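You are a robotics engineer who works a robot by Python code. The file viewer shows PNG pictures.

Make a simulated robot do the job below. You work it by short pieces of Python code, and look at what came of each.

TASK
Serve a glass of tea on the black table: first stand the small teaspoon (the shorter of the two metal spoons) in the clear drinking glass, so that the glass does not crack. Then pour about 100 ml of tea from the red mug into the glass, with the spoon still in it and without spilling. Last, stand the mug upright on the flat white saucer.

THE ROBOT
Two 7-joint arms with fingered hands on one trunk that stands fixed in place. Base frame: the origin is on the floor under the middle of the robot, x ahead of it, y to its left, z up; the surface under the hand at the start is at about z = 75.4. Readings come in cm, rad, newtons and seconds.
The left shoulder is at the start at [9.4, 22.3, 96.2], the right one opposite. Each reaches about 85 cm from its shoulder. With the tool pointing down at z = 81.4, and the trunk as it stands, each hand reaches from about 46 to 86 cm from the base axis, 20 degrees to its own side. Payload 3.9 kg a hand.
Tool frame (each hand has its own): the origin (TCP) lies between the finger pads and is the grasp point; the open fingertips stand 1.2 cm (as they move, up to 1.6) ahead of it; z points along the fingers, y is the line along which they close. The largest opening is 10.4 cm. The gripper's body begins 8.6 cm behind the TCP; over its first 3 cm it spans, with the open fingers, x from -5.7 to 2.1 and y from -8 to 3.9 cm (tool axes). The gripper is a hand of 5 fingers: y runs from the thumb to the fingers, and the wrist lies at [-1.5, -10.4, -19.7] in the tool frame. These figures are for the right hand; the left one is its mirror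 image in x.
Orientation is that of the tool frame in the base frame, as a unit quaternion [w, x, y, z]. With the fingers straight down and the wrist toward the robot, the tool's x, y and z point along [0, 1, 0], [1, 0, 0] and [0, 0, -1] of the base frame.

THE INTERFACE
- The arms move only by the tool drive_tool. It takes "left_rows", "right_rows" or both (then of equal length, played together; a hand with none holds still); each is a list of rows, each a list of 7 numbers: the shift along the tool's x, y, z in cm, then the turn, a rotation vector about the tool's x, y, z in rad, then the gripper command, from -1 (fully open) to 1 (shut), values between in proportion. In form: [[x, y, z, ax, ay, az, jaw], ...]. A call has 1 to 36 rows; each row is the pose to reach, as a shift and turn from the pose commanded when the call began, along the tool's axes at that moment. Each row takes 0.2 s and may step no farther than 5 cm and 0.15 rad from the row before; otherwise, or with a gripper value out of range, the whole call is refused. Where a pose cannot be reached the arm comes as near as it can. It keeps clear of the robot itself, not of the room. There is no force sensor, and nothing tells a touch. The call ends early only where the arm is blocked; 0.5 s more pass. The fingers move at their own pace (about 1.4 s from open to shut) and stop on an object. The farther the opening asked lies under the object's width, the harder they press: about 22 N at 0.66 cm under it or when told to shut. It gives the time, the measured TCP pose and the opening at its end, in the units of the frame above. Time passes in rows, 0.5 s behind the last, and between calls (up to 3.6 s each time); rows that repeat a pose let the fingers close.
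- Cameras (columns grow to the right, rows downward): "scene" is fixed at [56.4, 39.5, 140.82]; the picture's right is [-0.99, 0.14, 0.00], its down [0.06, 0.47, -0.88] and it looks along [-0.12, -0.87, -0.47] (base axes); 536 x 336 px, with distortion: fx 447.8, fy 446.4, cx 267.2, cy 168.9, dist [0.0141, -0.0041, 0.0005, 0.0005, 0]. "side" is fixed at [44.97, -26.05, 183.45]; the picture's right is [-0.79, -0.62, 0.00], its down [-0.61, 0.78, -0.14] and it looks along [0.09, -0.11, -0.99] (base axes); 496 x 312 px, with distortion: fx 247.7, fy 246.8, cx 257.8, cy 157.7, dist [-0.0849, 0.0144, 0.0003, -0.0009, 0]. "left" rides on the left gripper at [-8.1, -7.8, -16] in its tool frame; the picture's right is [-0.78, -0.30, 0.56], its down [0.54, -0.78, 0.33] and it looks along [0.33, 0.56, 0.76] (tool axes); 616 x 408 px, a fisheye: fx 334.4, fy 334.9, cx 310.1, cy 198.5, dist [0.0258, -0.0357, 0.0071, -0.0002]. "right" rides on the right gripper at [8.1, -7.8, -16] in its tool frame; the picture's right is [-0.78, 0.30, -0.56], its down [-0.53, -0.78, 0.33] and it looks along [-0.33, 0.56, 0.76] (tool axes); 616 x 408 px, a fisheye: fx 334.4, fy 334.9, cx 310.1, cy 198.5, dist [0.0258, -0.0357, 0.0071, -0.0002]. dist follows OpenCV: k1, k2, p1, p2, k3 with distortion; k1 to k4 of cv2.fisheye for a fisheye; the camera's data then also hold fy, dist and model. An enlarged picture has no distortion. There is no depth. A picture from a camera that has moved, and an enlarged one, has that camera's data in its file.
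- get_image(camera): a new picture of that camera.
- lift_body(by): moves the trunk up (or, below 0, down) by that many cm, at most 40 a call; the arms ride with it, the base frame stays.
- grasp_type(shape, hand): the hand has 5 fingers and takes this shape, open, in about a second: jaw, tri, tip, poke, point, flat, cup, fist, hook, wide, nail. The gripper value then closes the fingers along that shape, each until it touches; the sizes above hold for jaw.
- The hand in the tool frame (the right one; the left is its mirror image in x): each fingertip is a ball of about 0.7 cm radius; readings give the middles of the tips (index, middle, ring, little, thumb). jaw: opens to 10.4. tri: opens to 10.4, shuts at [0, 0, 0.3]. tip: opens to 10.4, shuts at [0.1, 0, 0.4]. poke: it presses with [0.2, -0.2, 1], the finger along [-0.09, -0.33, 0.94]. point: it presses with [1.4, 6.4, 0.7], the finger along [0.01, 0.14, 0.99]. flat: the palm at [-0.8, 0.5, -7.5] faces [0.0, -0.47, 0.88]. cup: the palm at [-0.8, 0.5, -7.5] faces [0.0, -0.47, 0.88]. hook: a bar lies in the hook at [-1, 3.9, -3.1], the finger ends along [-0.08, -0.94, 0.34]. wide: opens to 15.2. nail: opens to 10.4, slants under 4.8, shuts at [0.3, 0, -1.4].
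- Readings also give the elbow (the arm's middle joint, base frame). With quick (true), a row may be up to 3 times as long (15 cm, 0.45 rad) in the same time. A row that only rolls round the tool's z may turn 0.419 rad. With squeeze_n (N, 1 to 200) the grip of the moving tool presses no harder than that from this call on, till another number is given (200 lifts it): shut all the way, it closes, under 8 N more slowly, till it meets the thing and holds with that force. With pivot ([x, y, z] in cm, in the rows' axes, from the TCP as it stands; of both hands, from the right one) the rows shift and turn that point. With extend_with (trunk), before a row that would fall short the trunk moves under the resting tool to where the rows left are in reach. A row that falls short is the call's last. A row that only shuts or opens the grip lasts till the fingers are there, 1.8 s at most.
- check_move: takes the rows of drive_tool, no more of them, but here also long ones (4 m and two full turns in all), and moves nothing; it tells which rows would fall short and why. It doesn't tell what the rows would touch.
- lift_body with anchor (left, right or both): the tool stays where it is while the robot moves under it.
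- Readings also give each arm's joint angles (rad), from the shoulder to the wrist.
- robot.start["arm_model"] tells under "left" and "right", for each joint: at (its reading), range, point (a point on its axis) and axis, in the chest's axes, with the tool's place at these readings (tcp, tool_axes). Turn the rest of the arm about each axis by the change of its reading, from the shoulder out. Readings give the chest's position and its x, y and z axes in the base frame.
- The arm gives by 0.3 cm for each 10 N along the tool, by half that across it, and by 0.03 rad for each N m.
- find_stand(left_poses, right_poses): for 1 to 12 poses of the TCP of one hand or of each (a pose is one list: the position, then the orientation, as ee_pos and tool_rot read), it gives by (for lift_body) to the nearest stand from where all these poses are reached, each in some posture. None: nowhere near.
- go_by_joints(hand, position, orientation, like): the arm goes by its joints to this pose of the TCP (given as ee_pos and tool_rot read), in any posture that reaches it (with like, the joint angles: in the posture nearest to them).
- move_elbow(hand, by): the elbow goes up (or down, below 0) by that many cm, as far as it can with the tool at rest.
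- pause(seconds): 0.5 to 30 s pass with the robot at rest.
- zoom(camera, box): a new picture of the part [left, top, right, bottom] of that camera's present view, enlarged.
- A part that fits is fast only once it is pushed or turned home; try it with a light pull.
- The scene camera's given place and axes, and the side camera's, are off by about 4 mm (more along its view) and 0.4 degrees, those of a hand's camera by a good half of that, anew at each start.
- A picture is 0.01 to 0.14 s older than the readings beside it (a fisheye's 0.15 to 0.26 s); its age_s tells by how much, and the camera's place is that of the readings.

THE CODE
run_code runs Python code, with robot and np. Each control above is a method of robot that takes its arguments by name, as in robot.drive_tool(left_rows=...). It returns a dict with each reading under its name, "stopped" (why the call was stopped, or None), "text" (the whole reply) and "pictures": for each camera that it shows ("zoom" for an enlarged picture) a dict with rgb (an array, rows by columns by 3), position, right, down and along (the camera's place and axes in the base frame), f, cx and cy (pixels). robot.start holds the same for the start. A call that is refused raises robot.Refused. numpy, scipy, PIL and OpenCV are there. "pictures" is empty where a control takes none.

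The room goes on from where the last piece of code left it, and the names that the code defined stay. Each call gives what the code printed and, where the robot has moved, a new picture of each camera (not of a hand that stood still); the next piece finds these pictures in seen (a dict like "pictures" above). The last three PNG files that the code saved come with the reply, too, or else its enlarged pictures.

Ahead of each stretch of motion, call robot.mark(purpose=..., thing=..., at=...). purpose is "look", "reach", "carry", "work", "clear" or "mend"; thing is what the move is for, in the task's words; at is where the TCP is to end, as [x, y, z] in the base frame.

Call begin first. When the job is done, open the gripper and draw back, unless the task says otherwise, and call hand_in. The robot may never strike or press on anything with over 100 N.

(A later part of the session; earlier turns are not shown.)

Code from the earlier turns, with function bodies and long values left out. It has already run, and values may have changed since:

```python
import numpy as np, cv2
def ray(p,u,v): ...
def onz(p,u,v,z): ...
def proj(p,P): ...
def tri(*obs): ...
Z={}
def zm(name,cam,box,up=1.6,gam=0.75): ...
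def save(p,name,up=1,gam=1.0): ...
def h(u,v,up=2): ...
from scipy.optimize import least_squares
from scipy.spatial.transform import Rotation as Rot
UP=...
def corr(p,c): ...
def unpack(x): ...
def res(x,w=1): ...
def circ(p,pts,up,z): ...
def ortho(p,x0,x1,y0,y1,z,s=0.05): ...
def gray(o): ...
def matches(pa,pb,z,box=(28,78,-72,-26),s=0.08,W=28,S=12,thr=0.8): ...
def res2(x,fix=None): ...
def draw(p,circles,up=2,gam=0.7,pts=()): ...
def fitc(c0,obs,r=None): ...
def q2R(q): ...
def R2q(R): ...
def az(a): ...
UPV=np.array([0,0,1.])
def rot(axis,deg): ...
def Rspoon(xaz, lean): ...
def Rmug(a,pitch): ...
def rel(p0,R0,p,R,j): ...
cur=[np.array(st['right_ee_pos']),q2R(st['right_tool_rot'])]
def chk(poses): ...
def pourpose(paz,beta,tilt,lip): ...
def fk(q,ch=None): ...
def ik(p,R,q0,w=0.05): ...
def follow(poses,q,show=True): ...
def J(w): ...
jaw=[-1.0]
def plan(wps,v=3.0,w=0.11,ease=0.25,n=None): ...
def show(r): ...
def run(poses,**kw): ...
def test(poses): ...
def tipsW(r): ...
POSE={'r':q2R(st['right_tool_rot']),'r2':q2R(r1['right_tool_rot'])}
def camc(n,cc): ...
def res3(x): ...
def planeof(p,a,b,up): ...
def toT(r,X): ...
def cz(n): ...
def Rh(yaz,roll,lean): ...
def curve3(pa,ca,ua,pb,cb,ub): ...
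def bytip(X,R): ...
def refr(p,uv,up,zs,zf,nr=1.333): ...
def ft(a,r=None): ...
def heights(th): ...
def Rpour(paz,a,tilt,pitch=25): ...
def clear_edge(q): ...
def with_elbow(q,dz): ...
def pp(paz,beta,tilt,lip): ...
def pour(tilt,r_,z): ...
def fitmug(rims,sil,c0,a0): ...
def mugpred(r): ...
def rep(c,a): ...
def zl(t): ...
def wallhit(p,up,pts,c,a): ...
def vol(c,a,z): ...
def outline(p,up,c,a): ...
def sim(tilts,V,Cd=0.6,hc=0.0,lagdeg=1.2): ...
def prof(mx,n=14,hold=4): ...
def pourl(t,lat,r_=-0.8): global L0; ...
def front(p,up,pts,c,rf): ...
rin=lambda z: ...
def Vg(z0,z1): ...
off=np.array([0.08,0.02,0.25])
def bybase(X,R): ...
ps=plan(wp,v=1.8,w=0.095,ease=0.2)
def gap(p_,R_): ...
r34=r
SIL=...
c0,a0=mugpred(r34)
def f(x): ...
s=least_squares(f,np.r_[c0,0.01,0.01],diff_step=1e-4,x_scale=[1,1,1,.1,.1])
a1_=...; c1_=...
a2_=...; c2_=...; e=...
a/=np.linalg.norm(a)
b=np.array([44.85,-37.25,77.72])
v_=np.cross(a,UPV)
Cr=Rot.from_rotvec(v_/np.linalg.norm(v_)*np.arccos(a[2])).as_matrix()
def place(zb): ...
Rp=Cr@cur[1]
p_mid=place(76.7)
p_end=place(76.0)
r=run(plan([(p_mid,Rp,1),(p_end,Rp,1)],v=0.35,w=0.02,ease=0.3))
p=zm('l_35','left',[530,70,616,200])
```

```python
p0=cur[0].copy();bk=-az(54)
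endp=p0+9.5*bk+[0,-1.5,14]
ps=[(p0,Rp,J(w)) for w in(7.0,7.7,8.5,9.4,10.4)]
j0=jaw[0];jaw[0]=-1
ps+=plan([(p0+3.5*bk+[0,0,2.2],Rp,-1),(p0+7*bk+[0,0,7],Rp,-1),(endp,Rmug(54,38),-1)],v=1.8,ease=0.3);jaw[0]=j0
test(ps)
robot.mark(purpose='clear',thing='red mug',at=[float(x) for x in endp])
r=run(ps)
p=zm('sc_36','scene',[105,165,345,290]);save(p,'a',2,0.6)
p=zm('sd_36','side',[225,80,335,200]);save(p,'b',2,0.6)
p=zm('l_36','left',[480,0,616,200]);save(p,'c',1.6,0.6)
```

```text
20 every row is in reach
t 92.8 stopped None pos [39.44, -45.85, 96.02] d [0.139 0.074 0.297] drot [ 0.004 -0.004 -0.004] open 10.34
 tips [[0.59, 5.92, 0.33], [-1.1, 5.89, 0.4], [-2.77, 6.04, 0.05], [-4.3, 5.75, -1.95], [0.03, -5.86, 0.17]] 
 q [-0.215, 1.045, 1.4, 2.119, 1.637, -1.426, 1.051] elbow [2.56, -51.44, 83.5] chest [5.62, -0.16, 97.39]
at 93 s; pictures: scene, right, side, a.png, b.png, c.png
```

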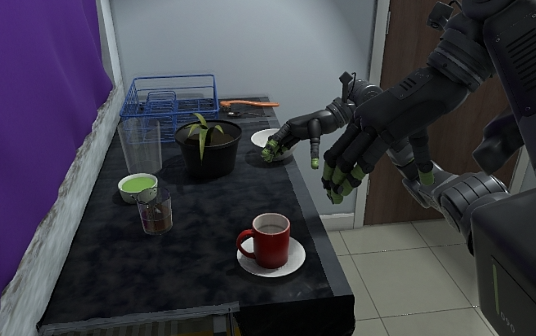

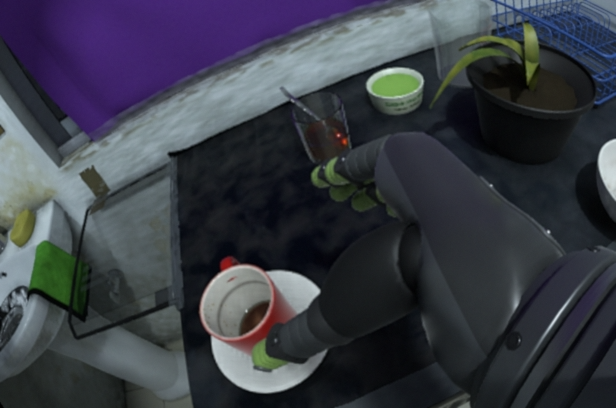

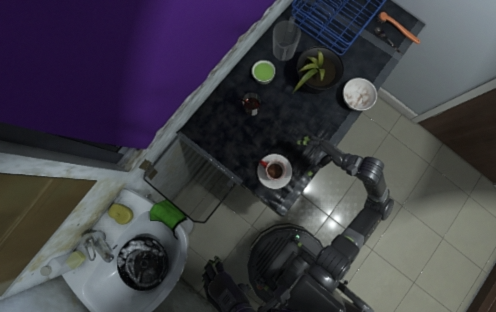

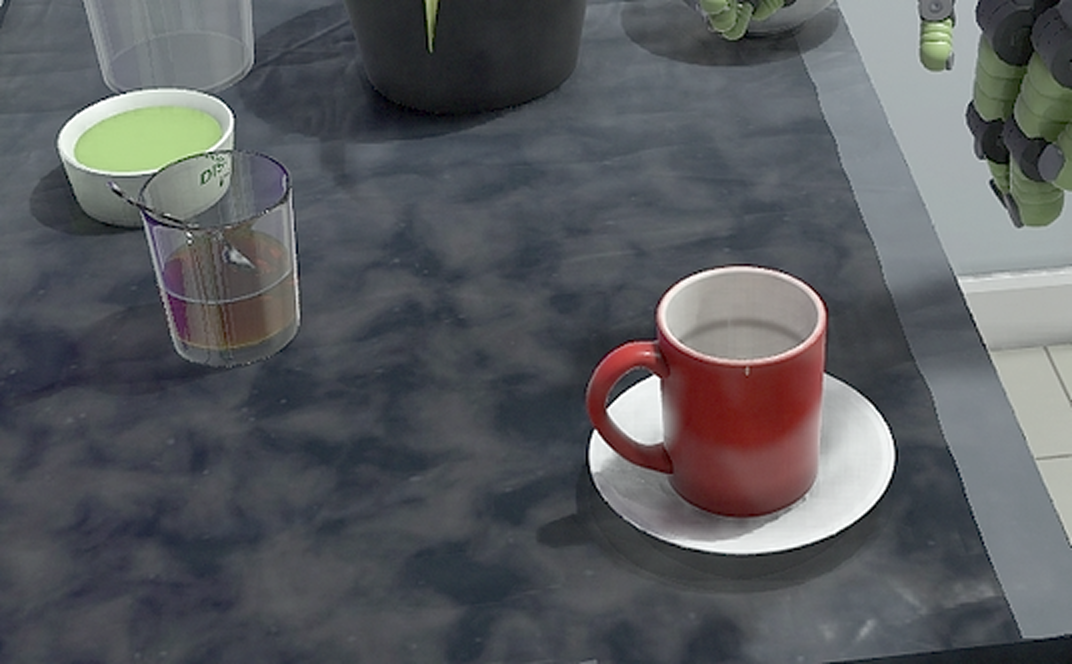

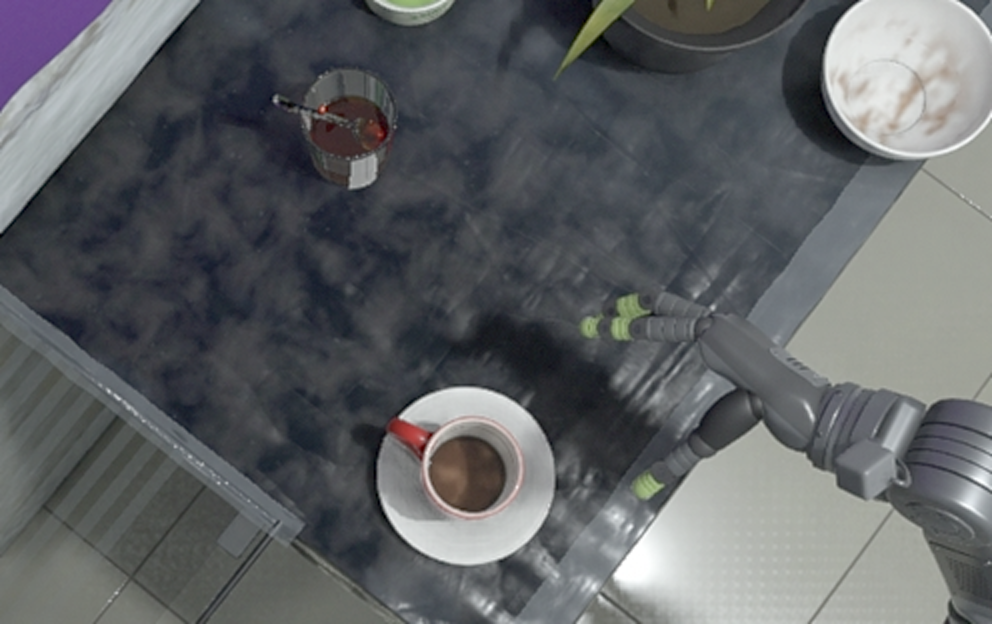

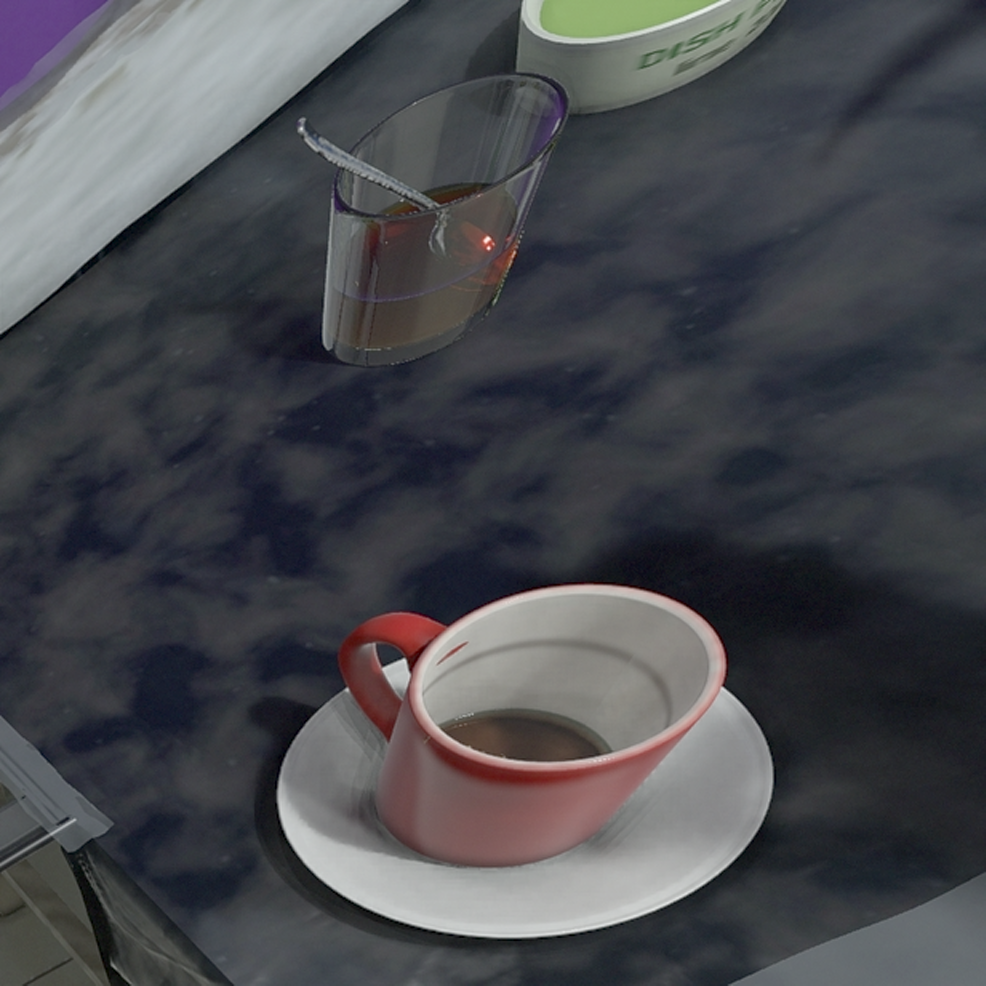

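```python
UP['l_36']=1.6;UP['l_35']=1.6
c,e=circ(cz('l_35'),[(390,468),(430,392),(540,330),(680,305),(800,327),(868,400),(845,485),(750,555),(620,587),(490,572),(415,525)],1.6,85.52);print(c,e)
z,e=fitc(c,[('l_35',[(418,523),(470,504),(540,496),(620,507),(680,538),(708,570)])],3.41);print(z,e)
depth=85.52-z[0];print('under rim now',depth,'before',84.9-79.85,'poured ml',np.pi*3.43**2*(depth-5.05))
p=zm('sc_g37','scene',[135,200,185,238]);print(np.abs(p['rgb'].astype(int)-Z['sc_g33']['rgb'])[120:].mean());save(p,'a',2,0.6)
```

```text
[ 44.659 -37.336   3.572] 0.11437778142438537
[77.948  3.4  ] 0.059336039899351434
under rim now 7.572180559499785 before 5.050000000000011 poured ml 93.22111361418993
6.428362315779593
at 93 s; pictures: a.png
```

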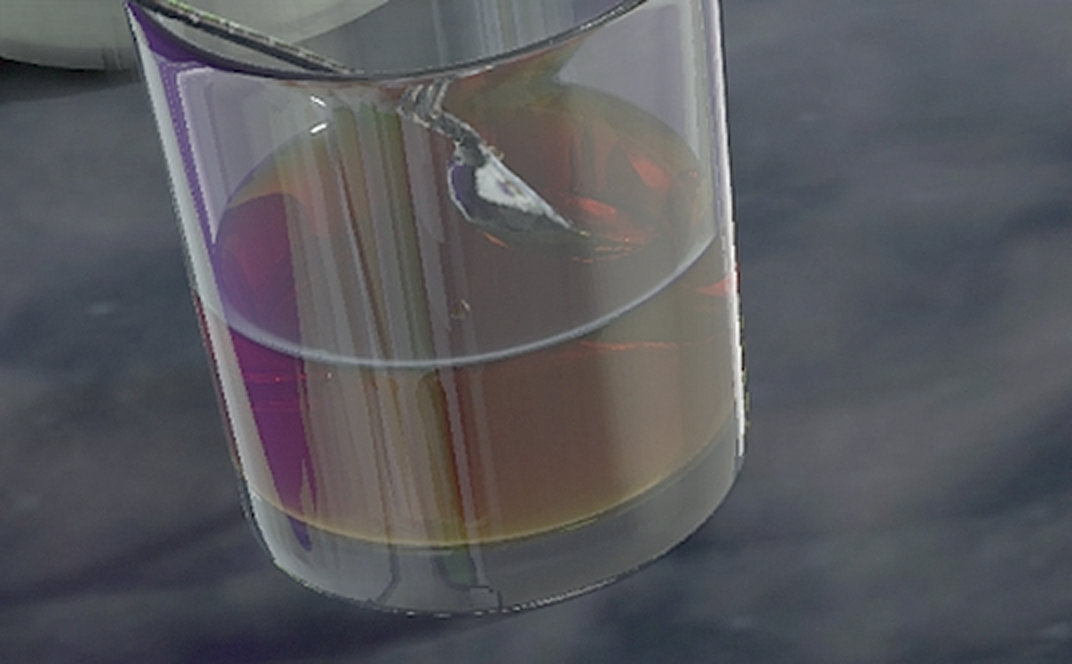

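Request:
hand_in()

```text
Handed in.
```

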